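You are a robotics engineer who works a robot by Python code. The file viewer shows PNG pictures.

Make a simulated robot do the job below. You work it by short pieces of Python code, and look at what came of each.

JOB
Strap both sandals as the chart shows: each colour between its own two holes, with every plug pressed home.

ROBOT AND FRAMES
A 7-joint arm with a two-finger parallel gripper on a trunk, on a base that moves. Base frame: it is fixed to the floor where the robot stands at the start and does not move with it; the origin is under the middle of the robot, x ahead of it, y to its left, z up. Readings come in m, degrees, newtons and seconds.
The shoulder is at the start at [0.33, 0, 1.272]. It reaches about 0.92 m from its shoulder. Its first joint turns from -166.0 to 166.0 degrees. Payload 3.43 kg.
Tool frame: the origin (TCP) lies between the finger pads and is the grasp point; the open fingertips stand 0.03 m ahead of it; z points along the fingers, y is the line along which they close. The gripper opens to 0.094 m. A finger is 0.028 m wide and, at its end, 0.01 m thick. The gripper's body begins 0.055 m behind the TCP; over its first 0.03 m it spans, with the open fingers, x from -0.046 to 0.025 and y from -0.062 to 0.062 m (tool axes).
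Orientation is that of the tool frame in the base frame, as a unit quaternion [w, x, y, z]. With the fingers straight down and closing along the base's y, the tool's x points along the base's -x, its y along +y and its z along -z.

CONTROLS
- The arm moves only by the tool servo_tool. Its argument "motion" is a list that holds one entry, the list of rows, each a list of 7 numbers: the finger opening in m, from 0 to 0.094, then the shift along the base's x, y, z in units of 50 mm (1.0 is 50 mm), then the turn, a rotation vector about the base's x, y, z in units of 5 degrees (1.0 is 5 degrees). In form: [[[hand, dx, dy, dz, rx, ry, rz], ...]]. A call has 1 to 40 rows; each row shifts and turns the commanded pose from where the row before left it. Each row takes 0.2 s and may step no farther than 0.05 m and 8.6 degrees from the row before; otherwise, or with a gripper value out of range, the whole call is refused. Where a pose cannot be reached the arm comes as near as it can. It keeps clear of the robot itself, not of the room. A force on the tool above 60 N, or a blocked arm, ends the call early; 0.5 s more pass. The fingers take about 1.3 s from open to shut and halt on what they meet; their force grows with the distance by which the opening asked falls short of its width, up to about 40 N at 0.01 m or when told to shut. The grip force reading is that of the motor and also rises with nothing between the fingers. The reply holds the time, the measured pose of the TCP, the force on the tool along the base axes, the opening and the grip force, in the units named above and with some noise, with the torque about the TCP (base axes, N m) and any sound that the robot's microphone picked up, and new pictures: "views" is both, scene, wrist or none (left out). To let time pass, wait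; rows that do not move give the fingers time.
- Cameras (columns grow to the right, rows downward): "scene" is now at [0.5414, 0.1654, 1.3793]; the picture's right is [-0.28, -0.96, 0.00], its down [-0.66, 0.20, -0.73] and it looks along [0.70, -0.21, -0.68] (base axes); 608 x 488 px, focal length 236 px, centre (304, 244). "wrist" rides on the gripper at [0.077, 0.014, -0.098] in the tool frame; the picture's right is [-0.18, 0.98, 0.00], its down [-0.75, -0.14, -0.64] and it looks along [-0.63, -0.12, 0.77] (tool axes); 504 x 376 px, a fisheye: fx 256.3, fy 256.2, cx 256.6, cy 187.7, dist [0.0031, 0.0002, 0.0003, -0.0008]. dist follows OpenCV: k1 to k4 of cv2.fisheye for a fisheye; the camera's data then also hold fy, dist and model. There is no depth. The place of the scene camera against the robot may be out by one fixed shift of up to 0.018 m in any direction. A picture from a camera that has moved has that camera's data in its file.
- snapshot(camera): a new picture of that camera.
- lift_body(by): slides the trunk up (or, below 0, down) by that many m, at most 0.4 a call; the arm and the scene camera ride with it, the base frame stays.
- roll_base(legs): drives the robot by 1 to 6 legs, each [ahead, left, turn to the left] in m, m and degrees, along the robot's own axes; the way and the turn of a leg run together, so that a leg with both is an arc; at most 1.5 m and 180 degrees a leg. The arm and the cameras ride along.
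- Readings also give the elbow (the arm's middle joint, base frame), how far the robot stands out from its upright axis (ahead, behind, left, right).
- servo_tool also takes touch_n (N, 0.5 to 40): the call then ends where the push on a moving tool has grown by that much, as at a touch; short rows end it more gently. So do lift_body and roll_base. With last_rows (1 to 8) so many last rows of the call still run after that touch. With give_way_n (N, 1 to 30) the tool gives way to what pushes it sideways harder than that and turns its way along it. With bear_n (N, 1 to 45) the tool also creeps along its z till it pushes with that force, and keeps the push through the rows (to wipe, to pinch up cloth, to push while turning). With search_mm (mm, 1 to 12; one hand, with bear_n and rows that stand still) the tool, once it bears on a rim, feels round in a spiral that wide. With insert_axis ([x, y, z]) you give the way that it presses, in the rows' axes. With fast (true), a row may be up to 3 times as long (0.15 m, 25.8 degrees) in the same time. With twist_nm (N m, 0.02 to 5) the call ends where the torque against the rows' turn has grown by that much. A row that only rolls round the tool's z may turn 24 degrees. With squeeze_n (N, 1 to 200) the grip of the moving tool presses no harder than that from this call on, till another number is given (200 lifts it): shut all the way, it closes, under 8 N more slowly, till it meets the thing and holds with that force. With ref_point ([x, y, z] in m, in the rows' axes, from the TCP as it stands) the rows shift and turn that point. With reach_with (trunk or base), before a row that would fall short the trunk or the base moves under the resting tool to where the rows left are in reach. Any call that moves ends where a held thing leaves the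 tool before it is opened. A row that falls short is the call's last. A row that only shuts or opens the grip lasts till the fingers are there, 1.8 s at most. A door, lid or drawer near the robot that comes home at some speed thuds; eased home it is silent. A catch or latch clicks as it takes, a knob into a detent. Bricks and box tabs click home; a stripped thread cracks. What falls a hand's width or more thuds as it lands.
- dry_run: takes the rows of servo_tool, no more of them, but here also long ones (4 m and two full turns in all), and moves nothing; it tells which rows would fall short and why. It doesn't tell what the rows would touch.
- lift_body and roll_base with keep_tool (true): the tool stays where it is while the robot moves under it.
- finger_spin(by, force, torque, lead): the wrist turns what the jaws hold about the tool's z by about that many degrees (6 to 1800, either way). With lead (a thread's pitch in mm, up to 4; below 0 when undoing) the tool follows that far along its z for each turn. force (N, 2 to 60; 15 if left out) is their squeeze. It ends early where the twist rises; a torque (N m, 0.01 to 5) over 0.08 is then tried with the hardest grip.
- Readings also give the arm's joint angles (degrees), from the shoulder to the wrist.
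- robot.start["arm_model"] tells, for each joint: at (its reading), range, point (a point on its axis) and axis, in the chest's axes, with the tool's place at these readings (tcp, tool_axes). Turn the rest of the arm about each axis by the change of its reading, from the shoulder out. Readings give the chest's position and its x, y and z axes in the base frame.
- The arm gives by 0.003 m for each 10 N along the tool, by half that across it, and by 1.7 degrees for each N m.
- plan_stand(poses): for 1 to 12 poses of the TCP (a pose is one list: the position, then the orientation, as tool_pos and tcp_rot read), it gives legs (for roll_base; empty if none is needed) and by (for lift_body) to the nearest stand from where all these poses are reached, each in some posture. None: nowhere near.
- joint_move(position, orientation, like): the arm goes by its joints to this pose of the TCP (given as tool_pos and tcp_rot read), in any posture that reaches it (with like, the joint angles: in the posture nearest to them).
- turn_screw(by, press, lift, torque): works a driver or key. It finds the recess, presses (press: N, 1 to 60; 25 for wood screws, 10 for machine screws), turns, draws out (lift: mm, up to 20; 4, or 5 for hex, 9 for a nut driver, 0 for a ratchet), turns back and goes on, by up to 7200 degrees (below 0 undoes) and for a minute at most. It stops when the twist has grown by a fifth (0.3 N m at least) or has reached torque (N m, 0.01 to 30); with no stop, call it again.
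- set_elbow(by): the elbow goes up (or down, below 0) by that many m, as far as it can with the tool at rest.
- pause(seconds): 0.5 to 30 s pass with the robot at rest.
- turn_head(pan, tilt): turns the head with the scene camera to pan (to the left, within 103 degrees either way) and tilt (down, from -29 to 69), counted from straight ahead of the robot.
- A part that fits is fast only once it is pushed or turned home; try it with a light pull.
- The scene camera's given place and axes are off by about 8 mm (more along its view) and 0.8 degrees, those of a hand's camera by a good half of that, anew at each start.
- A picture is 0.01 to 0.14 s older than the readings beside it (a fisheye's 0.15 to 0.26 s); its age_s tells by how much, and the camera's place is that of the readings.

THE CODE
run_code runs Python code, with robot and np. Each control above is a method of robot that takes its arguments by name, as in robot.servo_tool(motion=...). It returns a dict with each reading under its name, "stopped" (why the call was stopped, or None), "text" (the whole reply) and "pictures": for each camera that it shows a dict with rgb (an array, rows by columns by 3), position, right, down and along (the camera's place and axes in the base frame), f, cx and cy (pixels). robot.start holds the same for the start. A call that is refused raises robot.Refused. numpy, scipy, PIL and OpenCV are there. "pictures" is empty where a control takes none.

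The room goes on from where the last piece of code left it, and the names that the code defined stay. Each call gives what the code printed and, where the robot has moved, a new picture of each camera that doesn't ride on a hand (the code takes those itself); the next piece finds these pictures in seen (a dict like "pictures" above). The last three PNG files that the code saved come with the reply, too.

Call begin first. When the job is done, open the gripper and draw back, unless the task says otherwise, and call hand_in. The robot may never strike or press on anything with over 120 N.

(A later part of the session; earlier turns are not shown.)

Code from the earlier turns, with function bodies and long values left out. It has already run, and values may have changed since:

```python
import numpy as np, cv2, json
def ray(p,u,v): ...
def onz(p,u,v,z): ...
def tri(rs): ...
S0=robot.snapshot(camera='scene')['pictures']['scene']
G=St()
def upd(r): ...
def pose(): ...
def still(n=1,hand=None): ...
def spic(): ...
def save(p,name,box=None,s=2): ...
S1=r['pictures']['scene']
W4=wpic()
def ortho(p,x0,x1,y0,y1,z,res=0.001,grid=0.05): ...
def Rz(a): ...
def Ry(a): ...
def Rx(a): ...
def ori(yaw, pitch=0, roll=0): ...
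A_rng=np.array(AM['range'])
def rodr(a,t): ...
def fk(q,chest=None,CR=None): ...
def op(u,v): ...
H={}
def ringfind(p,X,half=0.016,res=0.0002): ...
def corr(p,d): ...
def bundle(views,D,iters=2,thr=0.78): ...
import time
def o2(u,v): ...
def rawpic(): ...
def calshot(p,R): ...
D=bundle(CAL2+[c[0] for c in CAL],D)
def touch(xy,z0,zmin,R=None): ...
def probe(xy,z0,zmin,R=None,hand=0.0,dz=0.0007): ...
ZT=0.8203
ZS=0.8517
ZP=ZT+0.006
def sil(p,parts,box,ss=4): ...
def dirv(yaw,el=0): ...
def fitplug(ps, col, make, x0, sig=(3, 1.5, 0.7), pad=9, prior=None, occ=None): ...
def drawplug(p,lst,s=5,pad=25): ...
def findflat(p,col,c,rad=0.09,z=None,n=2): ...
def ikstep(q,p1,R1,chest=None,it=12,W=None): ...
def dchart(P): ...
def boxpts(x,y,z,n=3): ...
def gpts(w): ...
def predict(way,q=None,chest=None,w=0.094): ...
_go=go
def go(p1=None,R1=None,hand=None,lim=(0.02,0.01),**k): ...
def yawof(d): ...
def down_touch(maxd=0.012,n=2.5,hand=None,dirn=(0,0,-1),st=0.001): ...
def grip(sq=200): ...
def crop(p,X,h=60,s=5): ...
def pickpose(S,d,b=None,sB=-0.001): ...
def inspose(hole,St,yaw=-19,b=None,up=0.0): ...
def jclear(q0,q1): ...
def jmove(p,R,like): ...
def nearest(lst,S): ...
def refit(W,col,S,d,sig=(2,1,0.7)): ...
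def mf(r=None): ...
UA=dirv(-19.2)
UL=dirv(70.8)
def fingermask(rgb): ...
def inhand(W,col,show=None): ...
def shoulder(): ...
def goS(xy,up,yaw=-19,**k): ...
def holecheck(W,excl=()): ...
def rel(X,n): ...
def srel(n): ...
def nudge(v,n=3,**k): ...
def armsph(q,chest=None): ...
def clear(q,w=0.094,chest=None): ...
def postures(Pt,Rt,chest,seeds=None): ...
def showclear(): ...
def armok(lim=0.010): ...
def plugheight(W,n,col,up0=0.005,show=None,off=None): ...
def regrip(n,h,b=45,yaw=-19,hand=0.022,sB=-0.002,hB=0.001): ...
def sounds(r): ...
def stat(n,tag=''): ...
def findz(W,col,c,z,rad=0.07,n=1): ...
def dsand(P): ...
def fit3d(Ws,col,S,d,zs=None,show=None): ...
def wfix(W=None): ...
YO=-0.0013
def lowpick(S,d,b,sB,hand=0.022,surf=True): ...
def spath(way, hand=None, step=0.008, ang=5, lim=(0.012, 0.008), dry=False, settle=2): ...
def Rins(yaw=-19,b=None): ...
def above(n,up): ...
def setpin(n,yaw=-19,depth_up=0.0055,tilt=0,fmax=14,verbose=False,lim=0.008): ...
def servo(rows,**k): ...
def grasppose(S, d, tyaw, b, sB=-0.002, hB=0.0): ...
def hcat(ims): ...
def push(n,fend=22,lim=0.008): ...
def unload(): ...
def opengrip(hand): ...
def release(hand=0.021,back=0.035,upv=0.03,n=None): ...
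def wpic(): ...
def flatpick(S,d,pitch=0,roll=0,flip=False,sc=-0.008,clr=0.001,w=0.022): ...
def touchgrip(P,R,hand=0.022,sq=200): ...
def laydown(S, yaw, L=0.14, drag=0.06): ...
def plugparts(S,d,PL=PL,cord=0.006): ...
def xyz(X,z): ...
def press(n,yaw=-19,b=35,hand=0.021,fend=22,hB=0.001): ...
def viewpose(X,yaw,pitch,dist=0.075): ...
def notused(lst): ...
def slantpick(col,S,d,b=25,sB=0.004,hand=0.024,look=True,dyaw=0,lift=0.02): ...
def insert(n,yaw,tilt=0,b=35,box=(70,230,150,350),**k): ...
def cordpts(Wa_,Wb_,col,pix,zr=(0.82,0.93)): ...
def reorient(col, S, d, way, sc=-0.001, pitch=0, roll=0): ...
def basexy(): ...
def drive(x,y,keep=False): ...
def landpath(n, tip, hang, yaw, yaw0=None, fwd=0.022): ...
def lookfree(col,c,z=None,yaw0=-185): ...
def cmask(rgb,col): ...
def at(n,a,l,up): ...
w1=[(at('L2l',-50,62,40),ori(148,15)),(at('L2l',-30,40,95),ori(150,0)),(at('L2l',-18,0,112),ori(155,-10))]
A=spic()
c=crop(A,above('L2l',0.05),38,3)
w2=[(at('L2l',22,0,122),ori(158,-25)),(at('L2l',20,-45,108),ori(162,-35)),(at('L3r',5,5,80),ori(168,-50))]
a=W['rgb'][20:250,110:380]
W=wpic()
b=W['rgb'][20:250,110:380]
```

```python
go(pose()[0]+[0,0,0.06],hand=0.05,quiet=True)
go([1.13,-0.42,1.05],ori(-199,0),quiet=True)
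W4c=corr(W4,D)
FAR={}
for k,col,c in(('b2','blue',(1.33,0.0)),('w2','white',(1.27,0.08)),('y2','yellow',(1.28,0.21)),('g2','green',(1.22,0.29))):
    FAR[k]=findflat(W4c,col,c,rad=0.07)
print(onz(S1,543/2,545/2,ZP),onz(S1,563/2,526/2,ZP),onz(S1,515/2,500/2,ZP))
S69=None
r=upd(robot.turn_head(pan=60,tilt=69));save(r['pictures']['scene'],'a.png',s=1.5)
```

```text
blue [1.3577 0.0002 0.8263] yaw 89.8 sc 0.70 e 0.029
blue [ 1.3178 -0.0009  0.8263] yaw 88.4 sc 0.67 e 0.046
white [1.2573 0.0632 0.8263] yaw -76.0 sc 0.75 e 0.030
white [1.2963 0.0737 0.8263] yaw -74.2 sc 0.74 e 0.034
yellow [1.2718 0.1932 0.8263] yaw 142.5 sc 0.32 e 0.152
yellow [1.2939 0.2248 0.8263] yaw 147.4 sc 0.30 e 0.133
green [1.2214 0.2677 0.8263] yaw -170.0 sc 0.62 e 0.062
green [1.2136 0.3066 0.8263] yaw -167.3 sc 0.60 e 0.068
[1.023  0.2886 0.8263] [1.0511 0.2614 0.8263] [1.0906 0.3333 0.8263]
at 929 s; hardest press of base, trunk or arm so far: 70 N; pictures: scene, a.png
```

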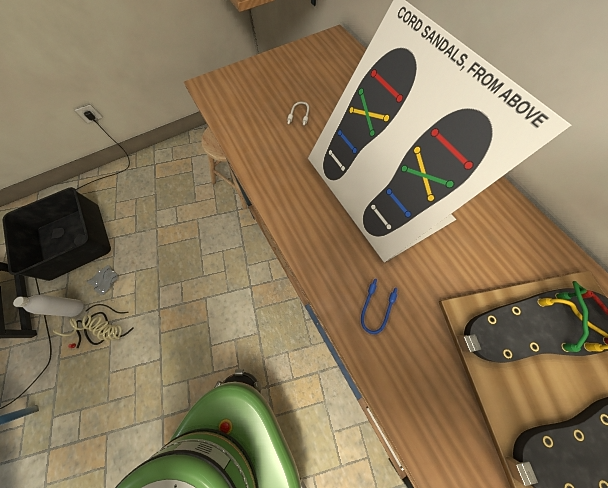

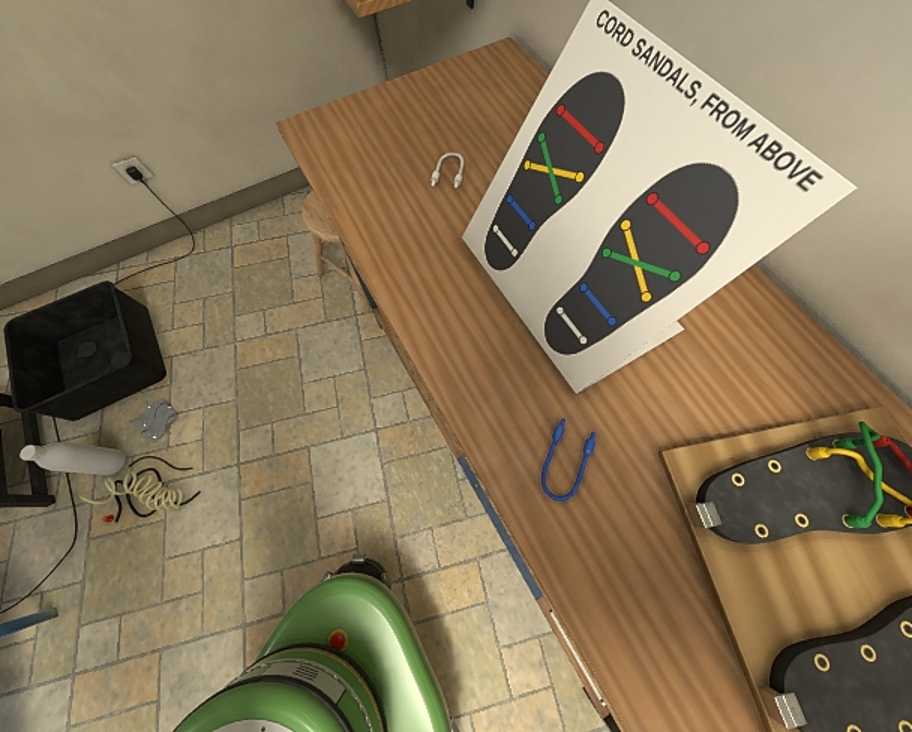

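```python
p=r['pictures']['scene']
for n,a in dict(coil=(200,493),coil2=(190,469),bag=(175,415),bin=(163,373),stool=(320,275),wheel=(365,558)).items(): print(n,onz(p,a[0]/1.5,a[1]/1.5,0))
rng=np.random.default_rng(0)
def score(q,chest,w=0.024):
    c=clear(q,w,chest);sph,_,_=armsph(q,chest)
    hd=(np.linalg.norm(sph[3:,:3]-(chest+[0.15,0.17,0.12]),axis=1)-sph[3:,3]-0.11).min()
    mg=np.minimum(q-A_rng[:,0],A_rng[:,1]-q).min()
    return min(c['aw'],c['ac'],c['at'],c['gw']+0.01,c['gc']+0.01,hd+0.04,mg*0.008,abs(q[3])*0.003),c
def search(Pt,Rt,chests,n=14):
    out=[]
    for ch in chests:
        ch=np.array(ch)
        for i in range(n):
            s=1 if i%2 else -1
            q0=[rng.uniform(-30,90),rng.uniform(60,120),rng.uniform(-147,-80),80,s*rng.uniform(60,130),-s*70,rng.uniform(-150,150)]
            q,e=ikstep(q0,Pt,Rt.as_matrix(),ch,it=25)
            if e<5e-4: sc_,c=score(q,ch);out.append((round(float(sc_),3),ch,q.round(0),{k:round(float(v),3) for k,v in c.items()}))
    out.sort(key=lambda x:-x[0]);return out
chests=[(x,y,z) for x in(0.68,0.78) for y in(-0.3,0.0) for z in(1.25,1.4)]
t0=time.time()
cands={'g2 slant':pickpose(*FAR['g2'][1],22,0.004),'g2 flat':flatpick(*FAR['g2'][1])[:2],'g2 flat flip':flatpick(*FAR['g2'][1],flip=True)[:2],
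 'y2 flat flip':flatpick(*FAR['y2'][1],flip=True)[:2],'y2a flat flip':flatpick(*FAR['y2'][0],flip=True)[:2],
 'w2 flat':flatpick(*FAR['w2'][1])[:2],'w2 flat flip':flatpick(*FAR['w2'][1],flip=True)[:2],
 'b2 flat':flatpick(*FAR['b2'][1],roll=0)[:2],'b2 slant':pickpose(*FAR['b2'][1],25,0.004)}
for k,(P,R) in cands.items():
    o=search(P,R,chests);print(k)
    for br in(-1,1):
        x=next((x for x in o if np.sign(x[2][5])==br),None);print('   ',x)
print(time.time()-t0)
```

```text
coil [ 0.0673  0.2948 -0.    ]
coil2 [0.0588 0.3907 0.    ]
bag [0.0622 0.61   0.    ]
bin [0.064  0.7991 0.    ]
stool [0.7578 0.9156 0.    ]
wheel [ 0.4705 -0.1656  0.    ]
g2 slant
    (0.015, array([0.78, 0.  , 1.4 ]), array([ -23.,   60.,  -91.,   28.,   90.,  -80., -143.]), {'aw': 0.02, 'ac': 0.019, 'at': 0.11, 'gw': 0.005, 'gc': 0.144})
    (-0.015, array([0.78, 0.  , 1.25]), array([  -6.,   78., -112.,   44.,  -69.,   84.,   35.]), {'aw': -0.015, 'ac': -0.013, 'at': 0.11, 'gw': 0.005, 'gc': 0.145})
g2 flat
    (0.049, array([0.68, 0.  , 1.4 ]), array([ -17.,   68., -119.,   38.,   99.,  -55., -135.]), {'aw': 0.105, 'ac': 0.049, 'at': 0.116, 'gw': 0.056, 'gc': 0.128})
    (0.041, array([0.78, 0.  , 1.25]), array([  -1.,   91., -127.,   73.,  -76.,   56.,   57.]), {'aw': 0.056, 'ac': 0.041, 'at': 0.116, 'gw': 0.056, 'gc': 0.128})
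g2 flat flip
    (0.056, array([0.68, 0.  , 1.4 ]), array([ -19.,   69., -124.,   36.,  105.,  -53.,   44.]), {'aw': 0.106, 'ac': 0.056, 'at': 0.116, 'gw': 0.114, 'gc': 0.111})
    (0.029, array([0.78, 0.  , 1.4 ]), array([  -6.,   70., -122.,   50.,  -86.,   53., -132.]), {'aw': 0.061, 'ac': 0.029, 'at': 0.116, 'gw': 0.114, 'gc': 0.111})
y2 flat flip
    (0.021, array([0.78, 0.  , 1.25]), array([  -0.,  101., -140.,   89.,  108.,  -41.,  109.]), {'aw': 0.024, 'ac': 0.021, 'at': 0.116, 'gw': 0.032, 'gc': 0.09})
    (-0.006, array([0.78, 0.  , 1.4 ]), array([   1.,   69., -123.,   40.,  -78.,   53., -106.]), {'aw': -0.006, 'ac': 0.054, 'at': 0.116, 'gw': 0.032, 'gc': 0.089})
y2a flat flip
    (0.002, array([0.78, 0.  , 1.4 ]), array([  -0.,   83., -145.,   78.,   95.,  -35.,  117.]), {'aw': 0.046, 'ac': 0.002, 'at': 0.116, 'gw': 0.054, 'gc': 0.052})
    (0.011, array([0.78, 0.  , 1.4 ]), array([  11.,   67., -115.,   52.,  -95.,   57.,  -95.]), {'aw': 0.011, 'ac': 0.038, 'at': 0.116, 'gw': 0.054, 'gc': 0.052})
w2 flat
    (0.013, array([0.78, 0.  , 1.25]), array([  19.,  103., -139.,  101.,   97.,  -40.,  147.]), {'aw': 0.03, 'ac': 0.013, 'at': 0.116, 'gw': 0.035, 'gc': 0.045})
    (0.006, array([0.78, 0.  , 1.4 ]), array([  15.,   79., -145.,   57.,  -63.,   39.,  -71.]), {'aw': 0.006, 'ac': 0.057, 'at': 0.116, 'gw': 0.035, 'gc': 0.045})
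w2 flat flip
    (0.011, array([0.78, 0.  , 1.25]), array([  19.,  103., -139.,  102.,   96.,  -40.,  -32.]), {'aw': 0.033, 'ac': 0.011, 'at': 0.116, 'gw': 0.037, 'gc': 0.043})
    (0.005, array([0.78, 0.  , 1.4 ]), array([  25.,   67., -115.,   57.,  -98.,   57.,  113.]), {'aw': 0.005, 'ac': 0.03, 'at': 0.116, 'gw': 0.037, 'gc': 0.043})
b2 flat
    (0.011, array([0.78, 0.  , 1.4 ]), array([  32.,   73., -127.,   77.,   78.,  -51.,  -33.]), {'aw': 0.011, 'ac': 0.012, 'at': 0.116, 'gw': 0.018, 'gc': 0.07})
    (-0.006, array([0.78, 0.  , 1.4 ]), array([  29.,   72., -127.,   51.,  -81.,   50.,  117.]), {'aw': -0.006, 'ac': 0.047, 'at': 0.116, 'gw': 0.018, 'gc': 0.071})
b2 slant
    (0.016, array([0.78, 0.  , 1.25]), array([  40.,   96., -129.,   91.,  126.,  -36.,  -63.]), {'aw': 0.016, 'ac': 0.028, 'at': 0.107, 'gw': 0.018, 'gc': 0.071})
    (0.014, array([0.78, 0.  , 1.25]), array([  48.,   81., -118.,   70.,  -61.,   53.,  100.]), {'aw': 0.014, 'ac': 0.043, 'at': 0.107, 'gw': 0.018, 'gc': 0.071})
5.3371641635894775
at 929 s; hardest press of base, trunk or arm so far: 70 N; pictures: none, as the robot has not moved
```

```python
upd(robot.turn_head(pan=-10,tilt=50))
R=ori(-180,-65)
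go([1.28,-0.30,1.0],R,hand=0.0,quiet=True)
_go([1.335,-0.30,0.99],R,quiet=True,step=0.01)
r=down_touch(0.04,2.5,dirn=(1,0,0),st=0.001);r2=servo(still(3))
p,Rm=pose();c=p+Rm.apply([0.014,0,0.03]);print(r['stopped'],c,mf())
if not r['stopped']:
    r=down_touch(0.03,2.5,dirn=(1,0,0),st=0.001);p,Rm=pose();c=p+Rm.apply([0.014,0,0.03]);print(r['stopped'],c,mf())
_go(p-[0.06,0,0],quiet=True,step=0.01)
```

```text
stopped in row 27: the force on the tool changed by as much as was asked; the commanded pose now lies on the row's line, as far along as the tool got [ 1.3916 -0.2986  0.9889] [-1.11  0.05 -1.12]
at 943 s; hardest press of base, trunk or arm so far: 70 N; pictures: scene
```

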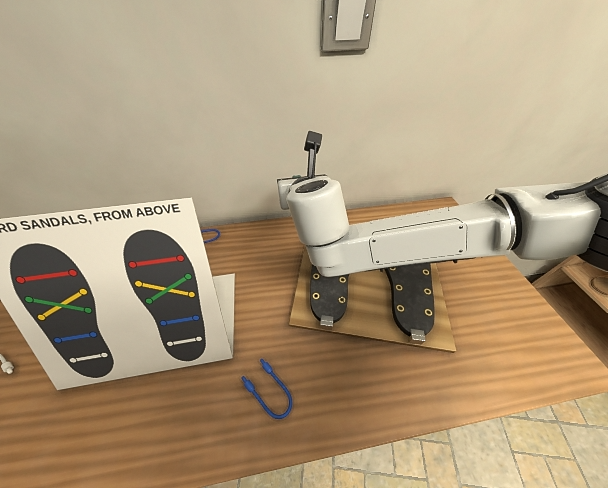

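```python
XW=1.39
from scipy.optimize import minimize
def pinchpose(C,yaw,pitch,roll,w=0.022,clr=0.001):
    R=ori(yaw,pitch,roll)
    xo=np.clip(pitch/20,-1,1)*0.010
    cs=np.array([[x,y,0.03] for x in(-0.014,0.014) for y in(-w/2-0.009,w/2+0.009)])
    P=np.array(C)-R.apply([xo,YO,0.027]);P[2]=ZT+clr-R.apply(cs)[:,2].min();return P,R
def optimise(C,yaw,br,pr=(-55,55),ylim=(-0.6,0.03),n=6,left=False):
    best=None
    for i in range(n):
        s=-br
        ch=np.array([rng.uniform(0.68,0.8),rng.uniform(max(ylim[0],C[1]-0.45),ylim[1]),rng.uniform(1.2,1.4)]);pt=rng.uniform(*pr)
        P,R=pinchpose(C,yaw,pt,0)
        q0=[rng.uniform(-30,60),rng.uniform(60,120),rng.uniform(-147,-80),80,s*rng.uniform(60,130),br*60,rng.uniform(-150,150)]
        if left: q0=[rng.uniform(-100,-40),rng.uniform(60,100),rng.uniform(80,140),80,-s*rng.uniform(60,130),br*60,rng.uniform(-150,150)]
        q,e=ikstep(q0,P,R.as_matrix(),ch,it=30)
        if e>5e-4 or np.sign(q[5])!=br: continue
        cur=(score(q,ch)[0],q,ch,pt,0.)
        for k in range(110):
            sg=1.0 if k<60 else 0.4
            ch2=np.clip(cur[2]+rng.normal(0,0.025*sg,3),[0.55,ylim[0],1.15],[0.81,ylim[1],1.41]);pt2=np.clip(cur[3]+rng.normal(0,6*sg),*pr);ro2=np.clip(cur[4]+rng.normal(0,2*sg),-7,7)
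            P,R=pinchpose(C,yaw,pt2,ro2);q2,e=ikstep(cur[1]+rng.normal(0,5*sg,7),P,R.as_matrix(),ch2,it=8)
            if e<5e-4:
                s2=score(q2,ch2)[0]
                if s2>cur[0]: cur=(s2,q2,ch2,pt2,ro2)
        if best is None or cur[0]>best[0]: best=cur
    return best
def cands_(k,Lleg):
    out=[]
    for j,(S,d) in enumerate(FAR[k]):
        out.append(('plug%d'%j,S-0.008*d,yawof(d)));out.append(('leg%d'%j,S-(0.018+Lleg*0.7)*d,yawof(d)))
    return out
t0=time.time()
for k,L in(('b2',0.04),('w2',0.022),('y2',0.038)):
    for nm,C,y in cands_(k,L):
        if k=='b2' and nm.endswith('0'): continue
        for fl in(0,180):
            b=optimise(C,y+fl,-1,n=3)
            if b: print(k,nm,C[:2].round(3),'yaw %.0f'%(y+fl),'sc %.3f'%b[0],b[1].round(0),b[2].round(2),'pitch %.0f roll %.0f'%b[3:])
    print(time.time()-t0)
```

```text
b2 plug1 [ 1.318 -0.009] yaw 88 sc 0.046 [  23.   78. -105.   94.   91.  -22.  -22.] [ 0.75 -0.35  1.16] pitch 55 roll -7
b2 leg1 [ 1.316 -0.047] yaw 88 sc 0.047 [-13.  55. -61.  27. 107. -40. -83.] [ 0.72 -0.46  1.35] pitch 55 roll -7
2.371757984161377
w2 plug0 [1.255 0.071] yaw 104 sc 0.033 [  33.   74. -128.   79.  131.  -40.  -89.] [ 0.81 -0.03  1.4 ] pitch 38 roll 5
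w2 leg0 [1.249 0.096] yaw 104 sc 0.030 [  22.   75. -123.   80.  125.  -39.  -73.] [ 0.8  -0.11  1.37] pitch 37 roll 7
w2 plug1 [1.294 0.081] yaw -74 sc 0.035 [  -1.   95. -140.   87.  137.  -11.  123.] [ 0.8  -0.23  1.29] pitch -31 roll 7
w2 plug1 [1.294 0.081] yaw 106 sc 0.036 [  11.   78. -134.   79.  125.  -15.  -64.] [ 0.81 -0.17  1.39] pitch 34 roll -7
w2 leg1 [1.287 0.106] yaw -74 sc 0.046 [  11.   89. -141.   80.  154.  -18.   92.] [ 0.78 -0.09  1.35] pitch -31 roll 7
w2 leg1 [1.287 0.106] yaw 106 sc 0.030 [ -11.   84. -141.   71.  126.  -23.  -47.] [ 0.81 -0.23  1.38] pitch 20 roll -1
8.581648111343384
y2 plug0 [1.278 0.188] yaw 143 sc 0.026 [  20.  105. -130.  106.  112.  -38.  -75.] [0.81 0.03 1.22] pitch 14 roll -5
y2 plug0 [1.278 0.188] yaw 323 sc 0.039 [ -21.   72. -141.   25.   71.  -57.  113.] [ 0.55 -0.02  1.26] pitch 49 roll 2
y2 leg0 [1.307 0.166] yaw 143 sc 0.013 [ -14.   90. -126.   72.   99.  -60.  -59.] [ 0.81 -0.2   1.25] pitch -4 roll 2
y2 leg0 [1.307 0.166] yaw 323 sc 0.026 [  -2.  104. -142.   95.  104.  -39.  122.] [ 0.81 -0.06  1.25] pitch 1 roll 0
y2 plug1 [1.301 0.221] yaw 147 sc 0.017 [  -4.  102. -135.   94.   98.  -55.  -56.] [ 0.81 -0.04  1.22] pitch -9 roll 6
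y2 plug1 [1.301 0.221] yaw 327 sc 0.026 [  -1.  106. -143.   91.  123.  -31.   98.] [ 0.78 -0.02  1.23] pitch -6 roll 7
y2 leg1 [1.331 0.201] yaw 147 sc 0.007 [   9.   90. -132.   97.   66.  -57.  -47.] [0.81 0.   1.29] pitch -17 roll -1
11.700885772705078
at 943 s; hardest press of base, trunk or arm so far: 70 N; pictures: none, as the robot has not moved
```

```python
go([1.15,-0.42,1.08],ori(-199,0),hand=0.05,quiet=True)
r=upd(robot.lift_body(by=0.11))
drive(0.15,-0.42);drive(0.15,0.0);print(pose()[0],G.last['chest position']);showclear()
go([0.95,0.25,1.12],ori(-180,0),quiet=True);showclear()
S,d=FAR['g2'][1]
for bx in(0.28,0.34,0.40):
  ch=np.array([bx+0.33,0,G.last['chest position'][2]]);q,e=ikstep(G.last['joint angles'],np.array([1.05,0.32,1.1]),ori(-175,-10).as_matrix(),ch,it=40)
  for pt in(-10,-20,-30):
    P,R=pinchpose(S-0.008*d,yawof(d),pt,0);print(bx,pt,predict([(P+[0,0,0.08],R),(P,R)],q=q,chest=ch,w=0.03))
```

```text
base [ 0.1489 -0.4216] None
base [ 0.1488 -0.0043] None
[0.9689 0.0005 1.1886] [0.4788, -0.0043, 1.3212]
{'aw': 0.361, 'ac': 0.242, 'at': 0.455, 'gw': 0.323, 'gc': 0.174} [50.0, 97.1, -83.2, 115.4, 99.4, -93.0, -94.8] elbow [0.7449, -0.2609, 1.373]
{'aw': 0.379, 'ac': 0.22, 'at': 0.384, 'gw': 0.337, 'gc': 0.16} [17.9, 92.6, -90.9, 106.7, 92.2, -88.5, -91.0] elbow [0.8406, -0.0804, 1.3325]
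0.28 -10 (array([  -9.,   71., -105.,   47.,   77.,  -59., -129.]), np.float64(0.0001), {'aw': 0.144, 'ac': 0.046, 'at': 0.116, 'gw': 0.077, 'gc': 0.078})
0.28 -20 (array([  -2.,   71., -112.,   62.,   61.,  -53., -112.]), np.float64(0.0), {'aw': 0.167, 'ac': 0.039, 'at': 0.112, 'gw': 0.097, 'gc': 0.074})
0.28 -30 (array([   3.,   70., -117.,   70.,   43.,  -50.,  -97.]), np.float64(0.0), {'aw': 0.189, 'ac': 0.035, 'at': 0.104, 'gw': 0.123, 'gc': 0.07})
0.34 -10 (array([   1.,   72., -111.,   71.,   69.,  -61., -111.]), np.float64(0.0), {'aw': 0.143, 'ac': 0.013, 'at': 0.116, 'gw': 0.077, 'gc': 0.078})
0.34 -20 (array([   4.,   73., -116.,   79.,   53.,  -57.,  -98.]), np.float64(0.0), {'aw': 0.167, 'ac': 0.013, 'at': 0.112, 'gw': 0.097, 'gc': 0.074})
0.34 -30 (array([   7.,   72., -121.,   84.,   36.,  -56.,  -85.]), np.float64(0.0), {'aw': 0.189, 'ac': 0.015, 'at': 0.104, 'gw': 0.123, 'gc': 0.07})
0.4 -10 (array([   5.,   74., -116.,   86.,   63.,  -62.,  -99.]), np.float64(0.0), {'aw': 0.143, 'ac': -0.012, 'at': 0.116, 'gw': 0.077, 'gc': 0.078})
0.4 -20 (array([   7.,   74., -120.,   92.,   47.,  -61.,  -87.]), np.float64(0.0), {'aw': 0.167, 'ac': -0.009, 'at': 0.112, 'gw': 0.097, 'gc': 0.074})
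0.4 -30 (array([   8.,   73., -125.,   95.,   32.,  -61.,  -75.]), np.float64(0.0), {'aw': 0.189, 'ac': -0.002, 'at': 0.104, 'gw': 0.123, 'gc': 0.07})
at 954 s; hardest press of base, trunk or arm so far: 70 N; pictures: scene
```

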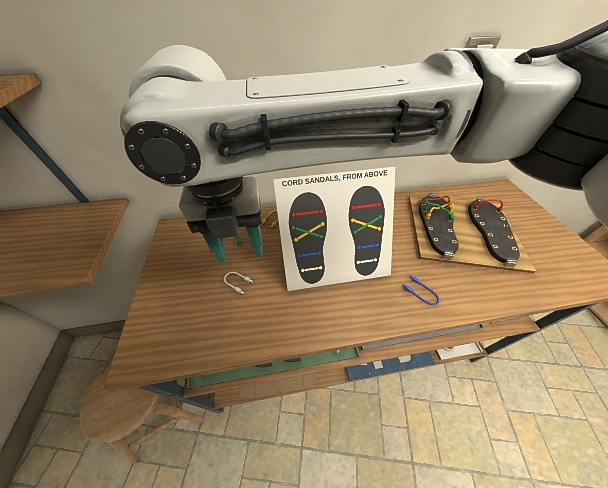

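```python
Sy,dy=FAR['y2'][0]
for cx,cy in((0.55,0.1),(0.55,0.25),(0.62,0.25),(0.62,0.35),(0.68,0.35)):
    ch=np.array([cx,cy,1.32]);q,e=ikstep(G.last['joint angles'],np.array([1.05,0.35,1.1]),ori(-175,-10).as_matrix(),ch,it=40)
    P,R=pinchpose(S-0.008*d,yawof(d),-10,0);print(cx,cy,'g',predict([(P+[0,0,0.08],R),(P,R)],q=q,chest=ch,w=0.03))
    for pt in(-30,-42):
        P,R=pinchpose(Sy-0.008*dy,yawof(dy),pt,0);print('     y',pt,predict([(P+[-0.04,0.06,0.08],R),(P+[0,0,0.03],R),(P,R)],q=q,chest=ch,w=0.03))
```

```text
0.55 0.1 g (array([ -11.,   69., -101.,   23.,   87.,  -57., -155.]), np.float64(0.0009), {'aw': 0.145, 'ac': 0.073, 'at': 0.116, 'gw': 0.077, 'gc': 0.084})
     y -30 (array([  -9.,   69., -130.,   20.,   85.,  -49.,  -92.]), np.float64(0.0035), {'aw': 0.122, 'ac': 0.031, 'at': 0.105, 'gw': 0.08, 'gc': 0.048})
     y -42 (array([  -2.,   66., -120.,   34.,   49.,  -56.,  -72.]), np.float64(0.0), {'aw': 0.142, 'ac': 0.037, 'at': 0.088, 'gw': 0.082, 'gc': 0.05})
0.55 0.25 g (array([  18.,   70., -105.,   53.,   77.,  -58., -150.]), np.float64(0.0), {'aw': 0.145, 'ac': 0.073, 'at': 0.116, 'gw': 0.077, 'gc': 0.084})
     y -30 (array([  17.,   68., -111.,   41.,   55.,  -52.,  -93.]), np.float64(0.0001), {'aw': 0.122, 'ac': 0.036, 'at': 0.104, 'gw': 0.08, 'gc': 0.05})
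     y -42 (array([  20.,   66., -117.,   49.,   35.,  -54.,  -75.]), np.float64(0.0001), {'aw': 0.142, 'ac': 0.043, 'at': 0.088, 'gw': 0.082, 'gc': 0.05})
0.62 0.25 g (array([  30.,   72., -112.,   80.,   66.,  -59., -133.]), np.float64(0.0), {'aw': 0.144, 'ac': 0.053, 'at': 0.116, 'gw': 0.077, 'gc': 0.084})
     y -30 (array([  33.,   70., -117.,   72.,   42.,  -61.,  -77.]), np.float64(0.0), {'aw': 0.122, 'ac': 0.011, 'at': 0.104, 'gw': 0.08, 'gc': 0.05})
     y -42 (array([  33.,   68., -122.,   74.,   27.,  -65.,  -64.]), np.float64(0.0), {'aw': 0.142, 'ac': 0.02, 'at': 0.088, 'gw': 0.082, 'gc': 0.05})
0.62 0.35 g (array([  36.,   82., -126.,   81.,   78.,  -46., -139.]), np.float64(0.0), {'aw': 0.145, 'ac': 0.074, 'at': 0.116, 'gw': 0.077, 'gc': 0.084})
     y -30 (array([  38.,   77., -128.,   70.,   49.,  -49.,  -78.]), np.float64(0.0), {'aw': 0.122, 'ac': 0.026, 'at': 0.104, 'gw': 0.08, 'gc': 0.05})
     y -42 (array([  40.,   74., -131.,   73.,   29.,  -53.,  -63.]), np.float64(0.0), {'aw': 0.142, 'ac': 0.033, 'at': 0.088, 'gw': 0.082, 'gc': 0.05})
0.68 0.35 g (array([  50.,   70., -114.,   95.,   59.,  -62., -136.]), np.float64(0.0), {'aw': 0.12, 'ac': 0.056, 'at': 0.116, 'gw': 0.077, 'gc': 0.091})
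     y -30 (array([  51.,   70., -120.,   85.,   35.,  -61.,  -80.]), np.float64(0.0), {'aw': 0.122, 'ac': 0.015, 'at': 0.104, 'gw': 0.08, 'gc': 0.05})
     y -42 (array([  52.,   68., -125.,   87.,   17.,  -64.,  -68.]), np.float64(0.0), {'aw': 0.13, 'ac': 0.024, 'at': 0.088, 'gw': 0.082, 'gc': 0.05})
at 954 s; hardest press of base, trunk or arm so far: 70 N; pictures: none, as the robot has not moved
```

```python
def heading(): a=G.last['chest axes'][0];return np.degrees(np.arctan2(a[1],a[0]))
def basexy(): return np.array(G.last['chest position'][:2])-0.33*dirv(heading())[:2]
def drive(x,y,keep=False):
    v=Rz(-heading()).apply(np.r_[np.array([x,y])-basexy(),0])
    r=upd(robot.roll_base(legs=[[float(v[0]),float(v[1]),0.0]],keep_tool=keep));print('base',basexy(),'%.1f'%heading(),r['stopped'])
def turnbase(h,keep=True):
    r=upd(robot.roll_base(legs=[[0.0,0.0,float(h-heading())]],keep_tool=keep));print('base',basexy(),'%.1f'%heading(),r['stopped'])
go([0.93,0.3,1.14],ori(-180,0),quiet=True)
drive(0.305,0.005);turnbase(40);print(G.last['chest position'],G.last['chest axes']);print(fk(G.last['joint angles'])[0],pose()[0]);showclear()
go([1.15,0.32,0.98],ori(-175,-15),hand=0.06,quiet=True);showclear()
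go([1.19,0.305,0.90],ori(-170,-15),quiet=True);showclear()
W=wpic();g2=findflat(W,'green',(1.22,0.29));save(W,'a.png')
```

```text
base [0.3045 0.0039] -0.0 None
base [0.3027 0.0045] 40.5 None
[0.5537, 0.2188, 1.3134] [[0.7606, 0.6493, -0.0001], [-0.6493, 0.7606, 0.0001], [0.0001, 0.0, 1.0]]
[1.0831 0.314  1.1418] [1.085  0.3141 1.1412]
{'aw': 0.248, 'ac': 0.187, 'at': 0.406, 'gw': 0.205, 'gc': 0.122} [75.5, 93.8, -88.1, 105.7, 94.1, -90.8, -109.5] elbow [0.8832, 0.037, 1.3414]
{'aw': 0.232, 'ac': 0.107, 'at': 0.243, 'gw': 0.164, 'gc': 0.093} [72.9, 80.2, -103.8, 97.7, 64.5, -71.4, -113.7] elbow [0.8834, 0.0527, 1.2407]
{'aw': 0.192, 'ac': 0.071, 'at': 0.161, 'gw': 0.123, 'gc': 0.082} [68.1, 73.6, -106.8, 80.6, 62.7, -61.8, -127.0] elbow [0.8851, 0.086, 1.2015]
green [1.2216 0.2674 0.8263] yaw -163.7 sc 0.83 e 0.021
green [1.2125 0.3075 0.8263] yaw -168.5 sc 0.80 e 0.036
at 968 s; hardest press of base, trunk or arm so far: 70 N; pictures: scene, a.png
```

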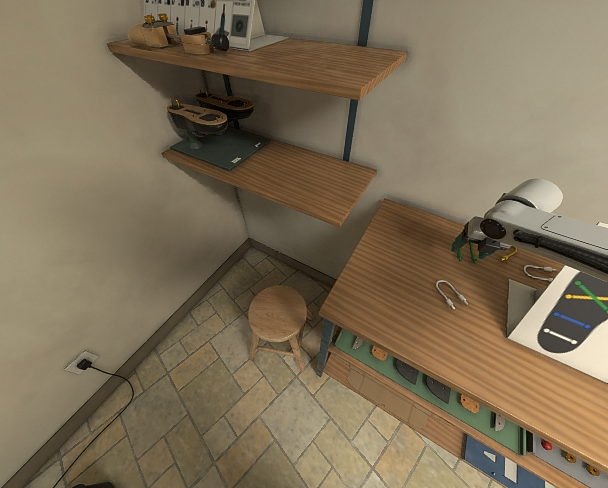

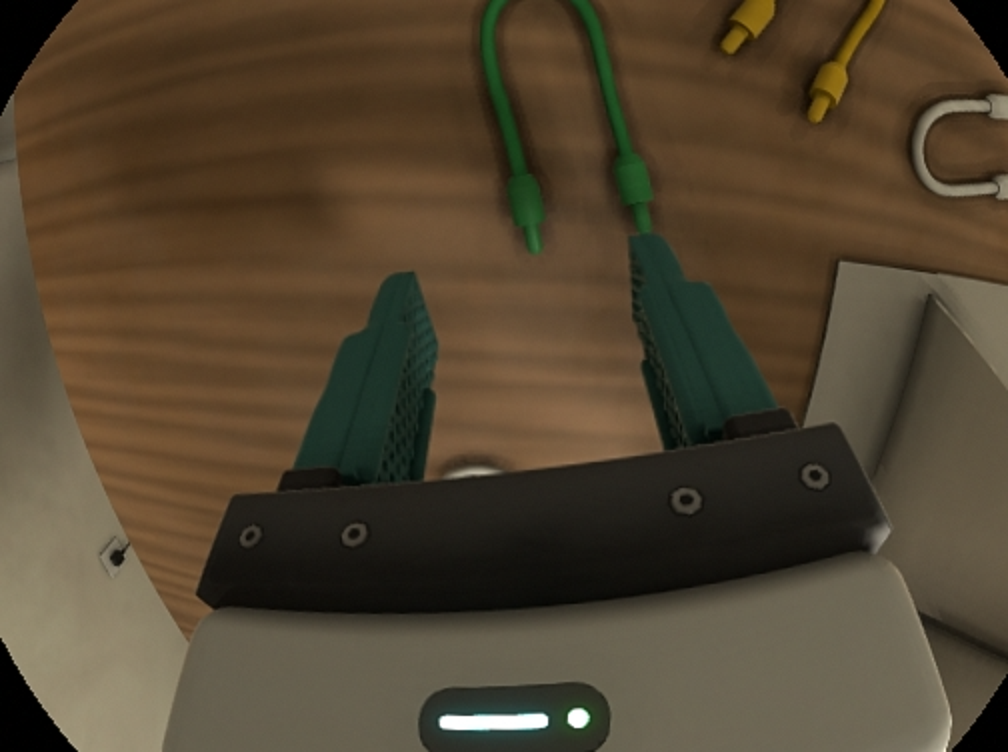

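```python
y2=findflat(W,'yellow',(1.28,0.21))
S,d=nearest(g2,(1.2125,0.3075))
def slide(S,d,way,pitch=0,roll=0,sc=-0.008,app=(0,0,0.03),hand=0.022):
    P,R=pinchpose(S+sc*d,yawof(d),pitch,roll,w=hand)
    go(P+app,R,hand=hand,quiet=True);go(P+[0,0,0.015],R,step=0.008,quiet=True);showclear()
    assert touchgrip(P,R,hand=hand)
    p,R=pose();G.St=R.inv().apply(S-p);G.St[1]=YO;G.dt=R.inv().apply(d);y0=yawof(d)
    spath([(shoulder()+[0,0,0.006],R)]+[(np.r_[X[:2],ZP+0.006],Rz(y-y0)*R) for X,y in way],step=0.01,lim=(0.02,0.01))
    nudge([0,0,-0.004]);opengrip(0.022);go(pose()[0]+[0,0,0.03],quiet=True,step=0.008)
slide(S,d,[((1.19,0.34),150),((1.15,0.42),135),((1.08,0.46),160),((0.99,0.46),170)],pitch=-10)
opengrip(0.06);go(pose()[0]+[0.03,0,0.03],quiet=True);showclear()
W=wpic();save(W,'a.png');g2=findflat(W,'green',(1.01,0.46),n=1)
```

```text
yellow [1.2712 0.1929 0.8263] yaw 154.4 sc 0.68 e 0.046
yellow [1.2921 0.2293 0.8263] yaw 143.0 sc 0.67 e 0.051
{'aw': 0.149, 'ac': 0.075, 'at': 0.132, 'gw': 0.082, 'gc': 0.112} [57.9, 71.5, -103.8, 59.5, 74.0, -61.2, -142.8] elbow [0.8995, 0.1489, 1.1868]
touch err [-0.4696  0.3557 -1.8753] [ 0.14  0.11 -0.15]
w 0.0103
!! go: err 0.0051 0.11 None
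{'aw': 0.338, 'ac': 0.183, 'at': 0.177, 'gw': 0.279, 'gc': 0.232} [58.8, 72.2, -109.0, 103.5, 57.9, -78.9, -77.1] elbow [0.8974, 0.1449, 1.1955]
green [0.9892 0.4583 0.8263] yaw 167.6 sc 0.75 e 0.052
at 991 s; hardest press of base, trunk or arm so far: 70 N; pictures: scene, a.png
```

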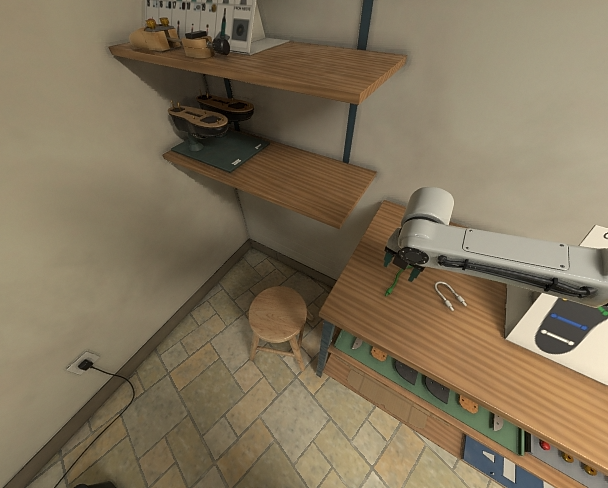

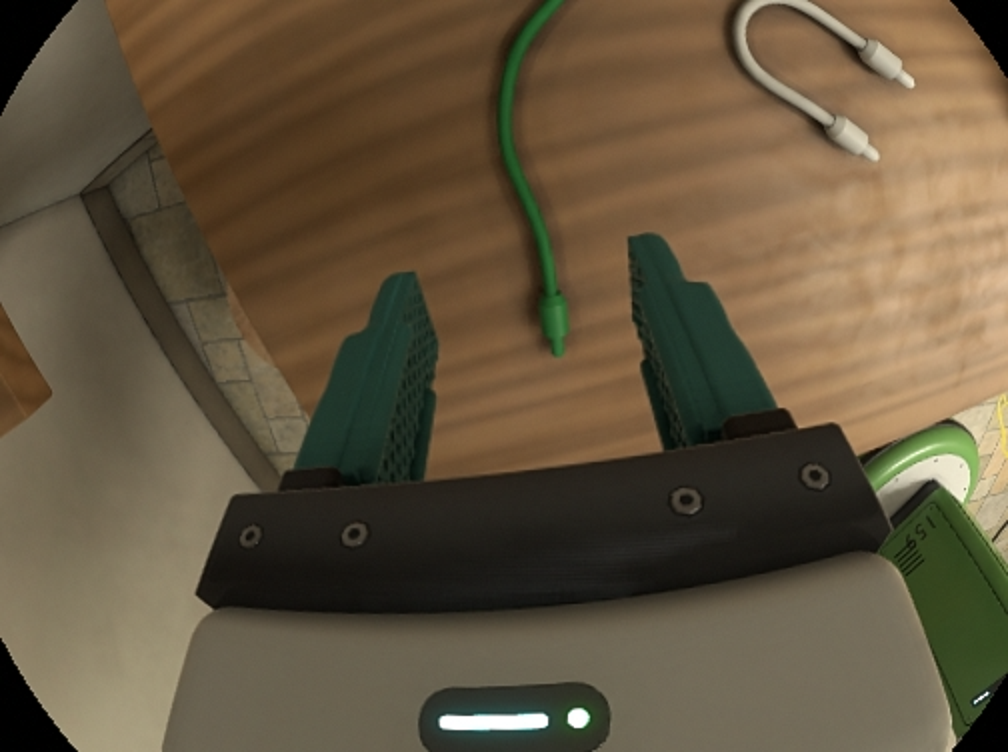

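```python
print('shelf',tri([ray(S0,65,280),ray(S1,267/2,488/2)]),tri([ray(S0,103,209),ray(S1,319/2,303/2)]))
w1=findflat(W,'white',(1.05,0.28))
ch=np.array(G.last['chest position'])
S,d=y2[0]
for pt in(-36,-45):
  for ro in(0,6,-6):
    P,R=pinchpose(S-0.008*d,yawof(d)-5,pt,ro);print('y',pt,ro,predict([(P+[-0.06,0.08,0.08],R),(P+[0,0,0.03],R),(P,R)],w=0.024))
for S,d in w1:
    for fl in(0,180):
        P,R=pinchpose(S-0.008*d,yawof(d)+fl,0,0);print('w',fl,predict([(np.array([1.03,0.33,0.95]),ori(-200 if fl==0 else -270)),(P+[0,0,0.03],R),(P,R)],w=0.024))
```

```text
shelf (array([1.0824, 0.6495, 0.8938]), [np.float64(0.0006260568940211994), np.float64(0.0006308496486097167)]) (array([1.3698, 0.6292, 0.9194]), [np.float64(0.0015168795878023238), np.float64(0.0015182468317036784)])
white [1.0621 0.2743 0.8263] yaw -133.3 sc 0.59 e 0.044
white [1.1082 0.3263 0.8263] yaw 44.8 sc 0.47 e 0.128
y -36 0 (array([  61.,   68., -117.,   53.,   42.,  -52.,  -83.]), np.float64(0.0), {'aw': 0.137, 'ac': 0.025, 'at': 0.097, 'gw': 0.083, 'gc': 0.047})
y -36 6 (array([  55.,   68., -117.,   47.,   47.,  -56.,  -85.]), np.float64(0.0001), {'aw': 0.129, 'ac': 0.043, 'at': 0.098, 'gw': 0.082, 'gc': 0.056})
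y -36 -6 (array([  66.,   68., -116.,   58.,   38.,  -47.,  -82.]), np.float64(0.0), {'aw': 0.144, 'ac': 0.008, 'at': 0.098, 'gw': 0.084, 'gc': 0.034})
y -45 0 (array([  62.,   68., -122.,   56.,   29.,  -53.,  -70.]), np.float64(0.0), {'aw': 0.153, 'ac': 0.026, 'at': 0.083, 'gw': 0.085, 'gc': 0.047})
y -45 6 (array([  57.,   68., -123.,   51.,   35.,  -57.,  -72.]), np.float64(0.0), {'aw': 0.145, 'ac': 0.043, 'at': 0.084, 'gw': 0.084, 'gc': 0.056})
y -45 -6 (array([  67.,   67., -121.,   60.,   23.,  -48.,  -69.]), np.float64(0.0), {'aw': 0.16, 'ac': 0.012, 'at': 0.084, 'gw': 0.086, 'gc': 0.037})
w 0 (array([  75.,   75., -118.,   94.,   71.,  -65., -159.]), np.float64(0.0002), {'aw': 0.262, 'ac': 0.064, 'at': 0.116, 'gw': 0.224, 'gc': 0.052})
w 180 (array([ 80.,  53., -96.,  93.,  53., -87.,  10.]), np.float64(0.0002), {'aw': 0.265, 'ac': 0.065, 'at': 0.116, 'gw': 0.27, 'gc': 0.054})
w 0 (array([ 69.,  57., -94.,  83.,  58., -83.,  13.]), np.float64(0.0002), {'aw': 0.23, 'ac': 0.093, 'at': 0.116, 'gw': 0.235, 'gc': 0.053})
w 180 (array([  67.,   72., -112.,   84.,   73.,  -67., -161.]), np.float64(0.0002), {'aw': 0.228, 'ac': 0.092, 'at': 0.116, 'gw': 0.188, 'gc': 0.055})
at 991 s; hardest press of base, trunk or arm so far: 70 N; pictures: none, as the robot has not moved
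```

```python
go([1.02,0.31,0.895],ori(-160,-10),quiet=True);showclear()
W=wpic();w1=findflat(W,'white',(1.05,0.29));a=drawplug(W,w1,s=3)
S,d=nearest(w1,(1.03,0.30))
slide(S,d,[((0.99,0.275),yawof(d)-20),((0.905,0.265),yawof(d)-52)],pitch=-8)
opengrip(0.05);go(pose()[0]+[0.02,0,0.02],quiet=True)
W=wpic();save(hcat([a,cv2.resize(W['rgb'][:260,100:420],None,fx=2,fy=2)]),'a.png',s=1)
```

```text
{'aw': 0.346, 'ac': 0.122, 'at': 0.16, 'gw': 0.28, 'gc': 0.09} [81.0, 78.4, -121.3, 115.0, 54.2, -63.5, -112.7] elbow [0.8525, 0.0087, 1.2279]
white [1.0632 0.2772 0.8263] yaw -132.0 sc 0.85 e 0.015
white [1.033  0.3036 0.8263] yaw -131.9 sc 0.78 e 0.053
{'aw': 0.309, 'ac': 0.094, 'at': 0.131, 'gw': 0.264, 'gc': 0.075} [76.2, 81.1, -124.9, 105.9, 64.7, -53.2, -147.0] elbow [0.8678, 0.0317, 1.2441]
touch err [ 0.341  -1.1016 -1.0565] [-0.09  0.34  1.4 ]
w 0.0105
at 1014 s; hardest press of base, trunk or arm so far: 70 N; pictures: scene, a.png
```

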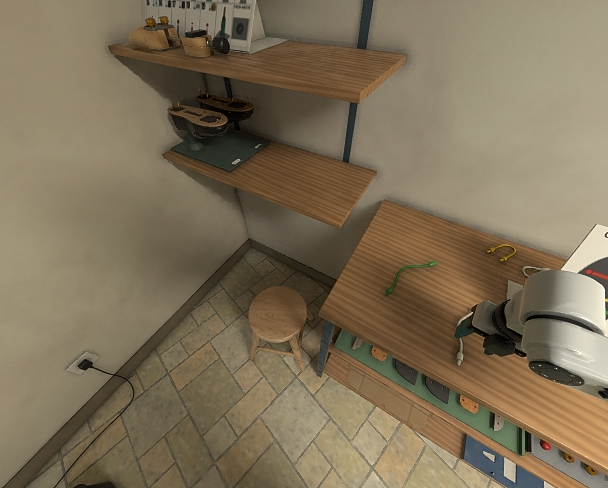

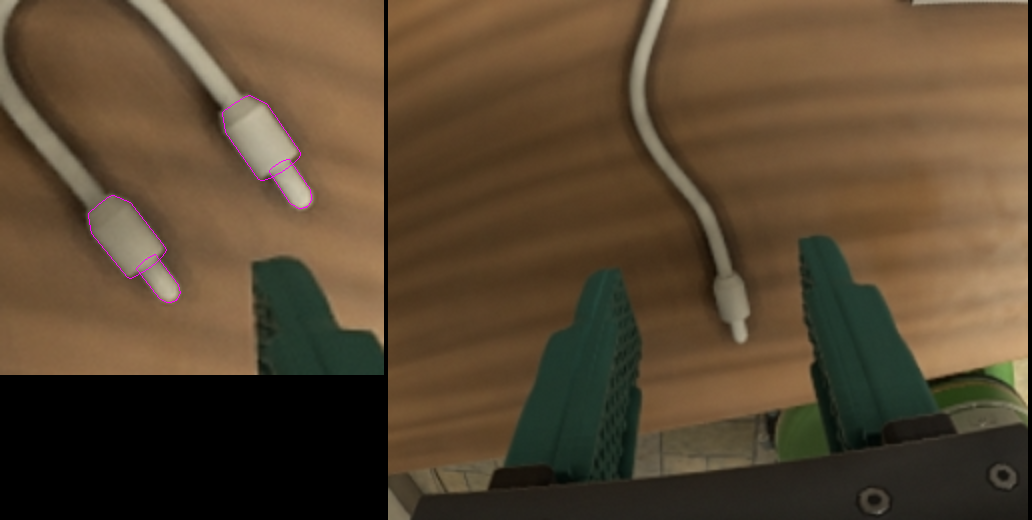

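```python
W1POS=(np.array([0.905,0.265,ZP]),dirv(176))
S,d=y2[0];P,R=pinchpose(S-0.008*d,148,-40,6)
go([1.0,0.33,0.97],ori(-200,-10),quiet=True)
go(P+[-0.08,0.08,0.08],R,hand=0.05,quiet=True);showclear()
go(P+[-0.015,0.015,0.035],R,step=0.015,quiet=True);showclear()
W=wpic();y2=findflat(W,'yellow',(1.28,0.21));save(W,'a.png')
```

```text
{'aw': 0.215, 'ac': 0.108, 'at': 0.172, 'gw': 0.155, 'gc': 0.076} [64.6, 73.7, -113.8, 84.7, 36.4, -82.7, -67.4] elbow [0.8912, 0.1061, 1.2036]
{'aw': 0.149, 'ac': 0.059, 'at': 0.127, 'gw': 0.089, 'gc': 0.063} [60.4, 70.4, -115.6, 60.8, 38.4, -65.7, -76.8] elbow [0.8889, 0.1324, 1.1768]
yellow [1.2709 0.1949 0.8263] yaw 148.4 sc 0.72 e 0.062
yellow [1.3217 0.2089 0.8263] yaw 145.1 sc 0.60 e 0.251
at 1020 s; hardest press of base, trunk or arm so far: 70 N; pictures: scene, a.png
```

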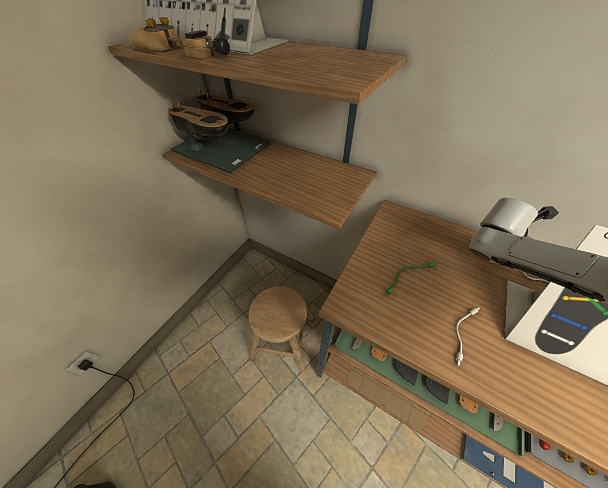

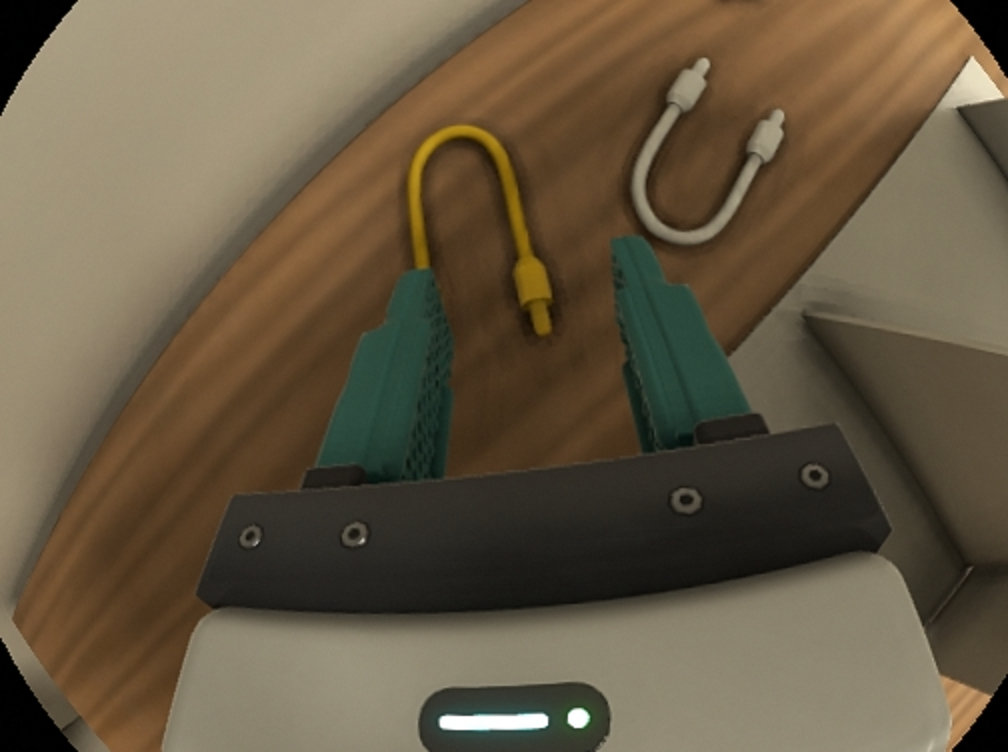

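```python
w2=findflat(W,'white',(1.275,0.085),rad=0.06)
for u,v in((637,185),(650,222),(690,238),(728,212),(752,170)): print(onz(W,u/2,v/2,ZT+0.003))
S,d=y2[0]
slide(S,d,[((1.235,0.235),140),((1.19,0.31),140),((1.10,0.36),165),((0.95,0.365),175)],pitch=-40,roll=4,app=(-0.005,0.005,0.028))
opengrip(0.05);go(pose()[0]+[0.03,0,0.03],ori(175,-20),quiet=True)
W=wpic();save(W,'a.png',s=1.5);y2=findflat(W,'yellow',(0.97,0.365),n=1)
```

```text
white [1.2977 0.0732 0.8263] yaw -75.8 sc 0.81 e 0.048
white [1.2587 0.0639 0.8263] yaw -75.2 sc 0.78 e 0.071
[1.279  0.1313 0.8233]
[1.2647 0.1388 0.8233]
[1.2493 0.1311 0.8233]
[1.246  0.11   0.8233]
[1.2514 0.0864 0.8233]
{'aw': 0.141, 'ac': 0.041, 'at': 0.105, 'gw': 0.087, 'gc': 0.054} [59.8, 68.1, -116.1, 54.7, 37.5, -58.7, -78.9] elbow [0.8846, 0.1386, 1.1671]
touch err [ 0.3545 -0.4364 -1.3931] [-0.05  0.06 -0.16]
w 0.0108
yellow [0.9521 0.3698 0.8263] yaw 163.3 sc 0.72 e 0.043
at 1047 s; hardest press of base, trunk or arm so far: 70 N; pictures: scene, a.png
```

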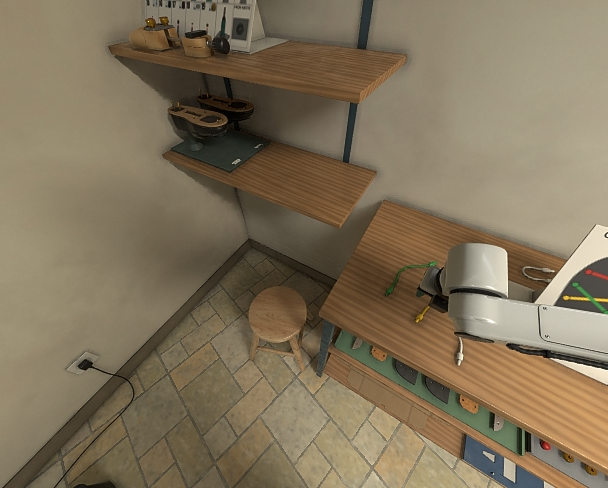

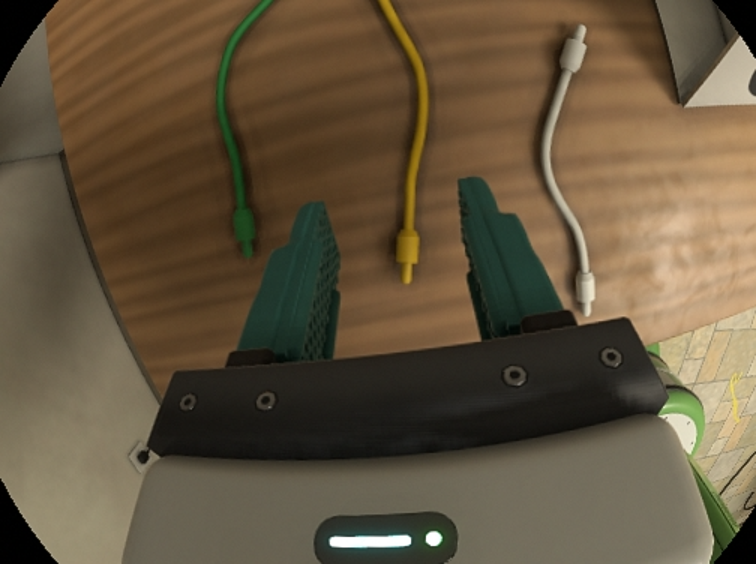

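```python
ch0=np.array(G.last['chest position'])
for C,yw in(((1.279,0.131),138),((1.285,0.120),118),((1.279,0.131),125)):
  for pt in(-45,-56):
    for dch in((0,0,0),(0.03,0.10,0.05)):
        ch=ch0+dch;q,e=ikstep(G.last['joint angles'],pose()[0],pose()[1].as_matrix(),ch,it=40)
        P,R=pinchpose(np.r_[C,ZT+0.003],yw,pt,4,w=0.018);print(C,yw,pt,dch,predict([(P+[-0.08,0.14,0.06],R),(P+[0,0,0.02],R),(P,R)],w=0.018,q=q,chest=ch))
```

```text
(1.279, 0.131) 138 -45 (0, 0, 0) (array([  57.,   66., -120.,   44.,   39.,  -58.,  -71.]), np.float64(0.0), {'aw': 0.134, 'ac': 0.013, 'at': 0.084, 'gw': 0.085, 'gc': 0.016})
(1.279, 0.131) 138 -45 (0.03, 0.1, 0.05) (array([  67.,   62., -123.,   41.,   32.,  -48.,  -71.]), np.float64(0.0001), {'aw': 0.135, 'ac': 0.025, 'at': 0.084, 'gw': 0.085, 'gc': 0.016})
(1.279, 0.131) 138 -56 (0, 0, 0) (array([  56.,   64., -126.,   43.,   28.,  -61.,  -59.]), np.float64(0.0), {'aw': 0.148, 'ac': 0.017, 'at': 0.053, 'gw': 0.087, 'gc': 0.017})
(1.279, 0.131) 138 -56 (0.03, 0.1, 0.05) (array([  65.,   59., -128.,   38.,   19.,  -51.,  -57.]), np.float64(0.0001), {'aw': 0.148, 'ac': 0.029, 'at': 0.054, 'gw': 0.087, 'gc': 0.017})
(1.285, 0.12) 118 -45 (0, 0, 0) (array([  44.,   71., -145.,   31.,   76.,  -58.,  -61.]), np.float64(0.0247), {'aw': 0.118, 'ac': 0.041, 'at': 0.094, 'gw': 0.087, 'gc': 0.013})
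(1.285, 0.12) 118 -45 (0.03, 0.1, 0.05) (array([  56.,   66., -139.,   33.,   62.,  -53.,  -61.]), np.float64(0.0252), {'aw': 0.113, 'ac': 0.047, 'at': 0.096, 'gw': 0.083, 'gc': 0.014})
(1.285, 0.12) 118 -56 (0, 0, 0) (array([  41.,   67., -146.,   27.,   67.,  -62.,  -55.]), np.float64(0.0279), {'aw': 0.128, 'ac': 0.054, 'at': 0.069, 'gw': 0.095, 'gc': 0.014})
(1.285, 0.12) 118 -56 (0.03, 0.1, 0.05) (array([  51.,   61., -145.,   25.,   57.,  -56.,  -53.]), np.float64(0.0265), {'aw': 0.125, 'ac': 0.059, 'at': 0.071, 'gw': 0.092, 'gc': 0.018})
(1.279, 0.131) 125 -45 (0, 0, 0) (array([  43.,   69., -144.,   28.,   74.,  -55.,  -66.]), np.float64(0.0062), {'aw': 0.117, 'ac': 0.047, 'at': 0.087, 'gw': 0.084, 'gc': 0.024})
(1.279, 0.131) 125 -45 (0.03, 0.1, 0.05) (array([  52.,   64., -145.,   25.,   68.,  -47.,  -66.]), np.float64(0.0049), {'aw': 0.117, 'ac': 0.054, 'at': 0.086, 'gw': 0.084, 'gc': 0.025})
(1.279, 0.131) 125 -56 (0, 0, 0) (array([  45.,   67., -139.,   32.,   54.,  -62.,  -54.]), np.float64(0.0109), {'aw': 0.128, 'ac': 0.051, 'at': 0.062, 'gw': 0.087, 'gc': 0.023})
(1.279, 0.131) 125 -56 (0.03, 0.1, 0.05) (array([  51.,   60., -146.,   24.,   53.,  -52.,  -54.]), np.float64(0.0115), {'aw': 0.128, 'ac': 0.066, 'at': 0.061, 'gw': 0.087, 'gc': 0.027})
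at 1047 s; hardest press of base, trunk or arm so far: 70 N; pictures: none, as the robot has not moved
```

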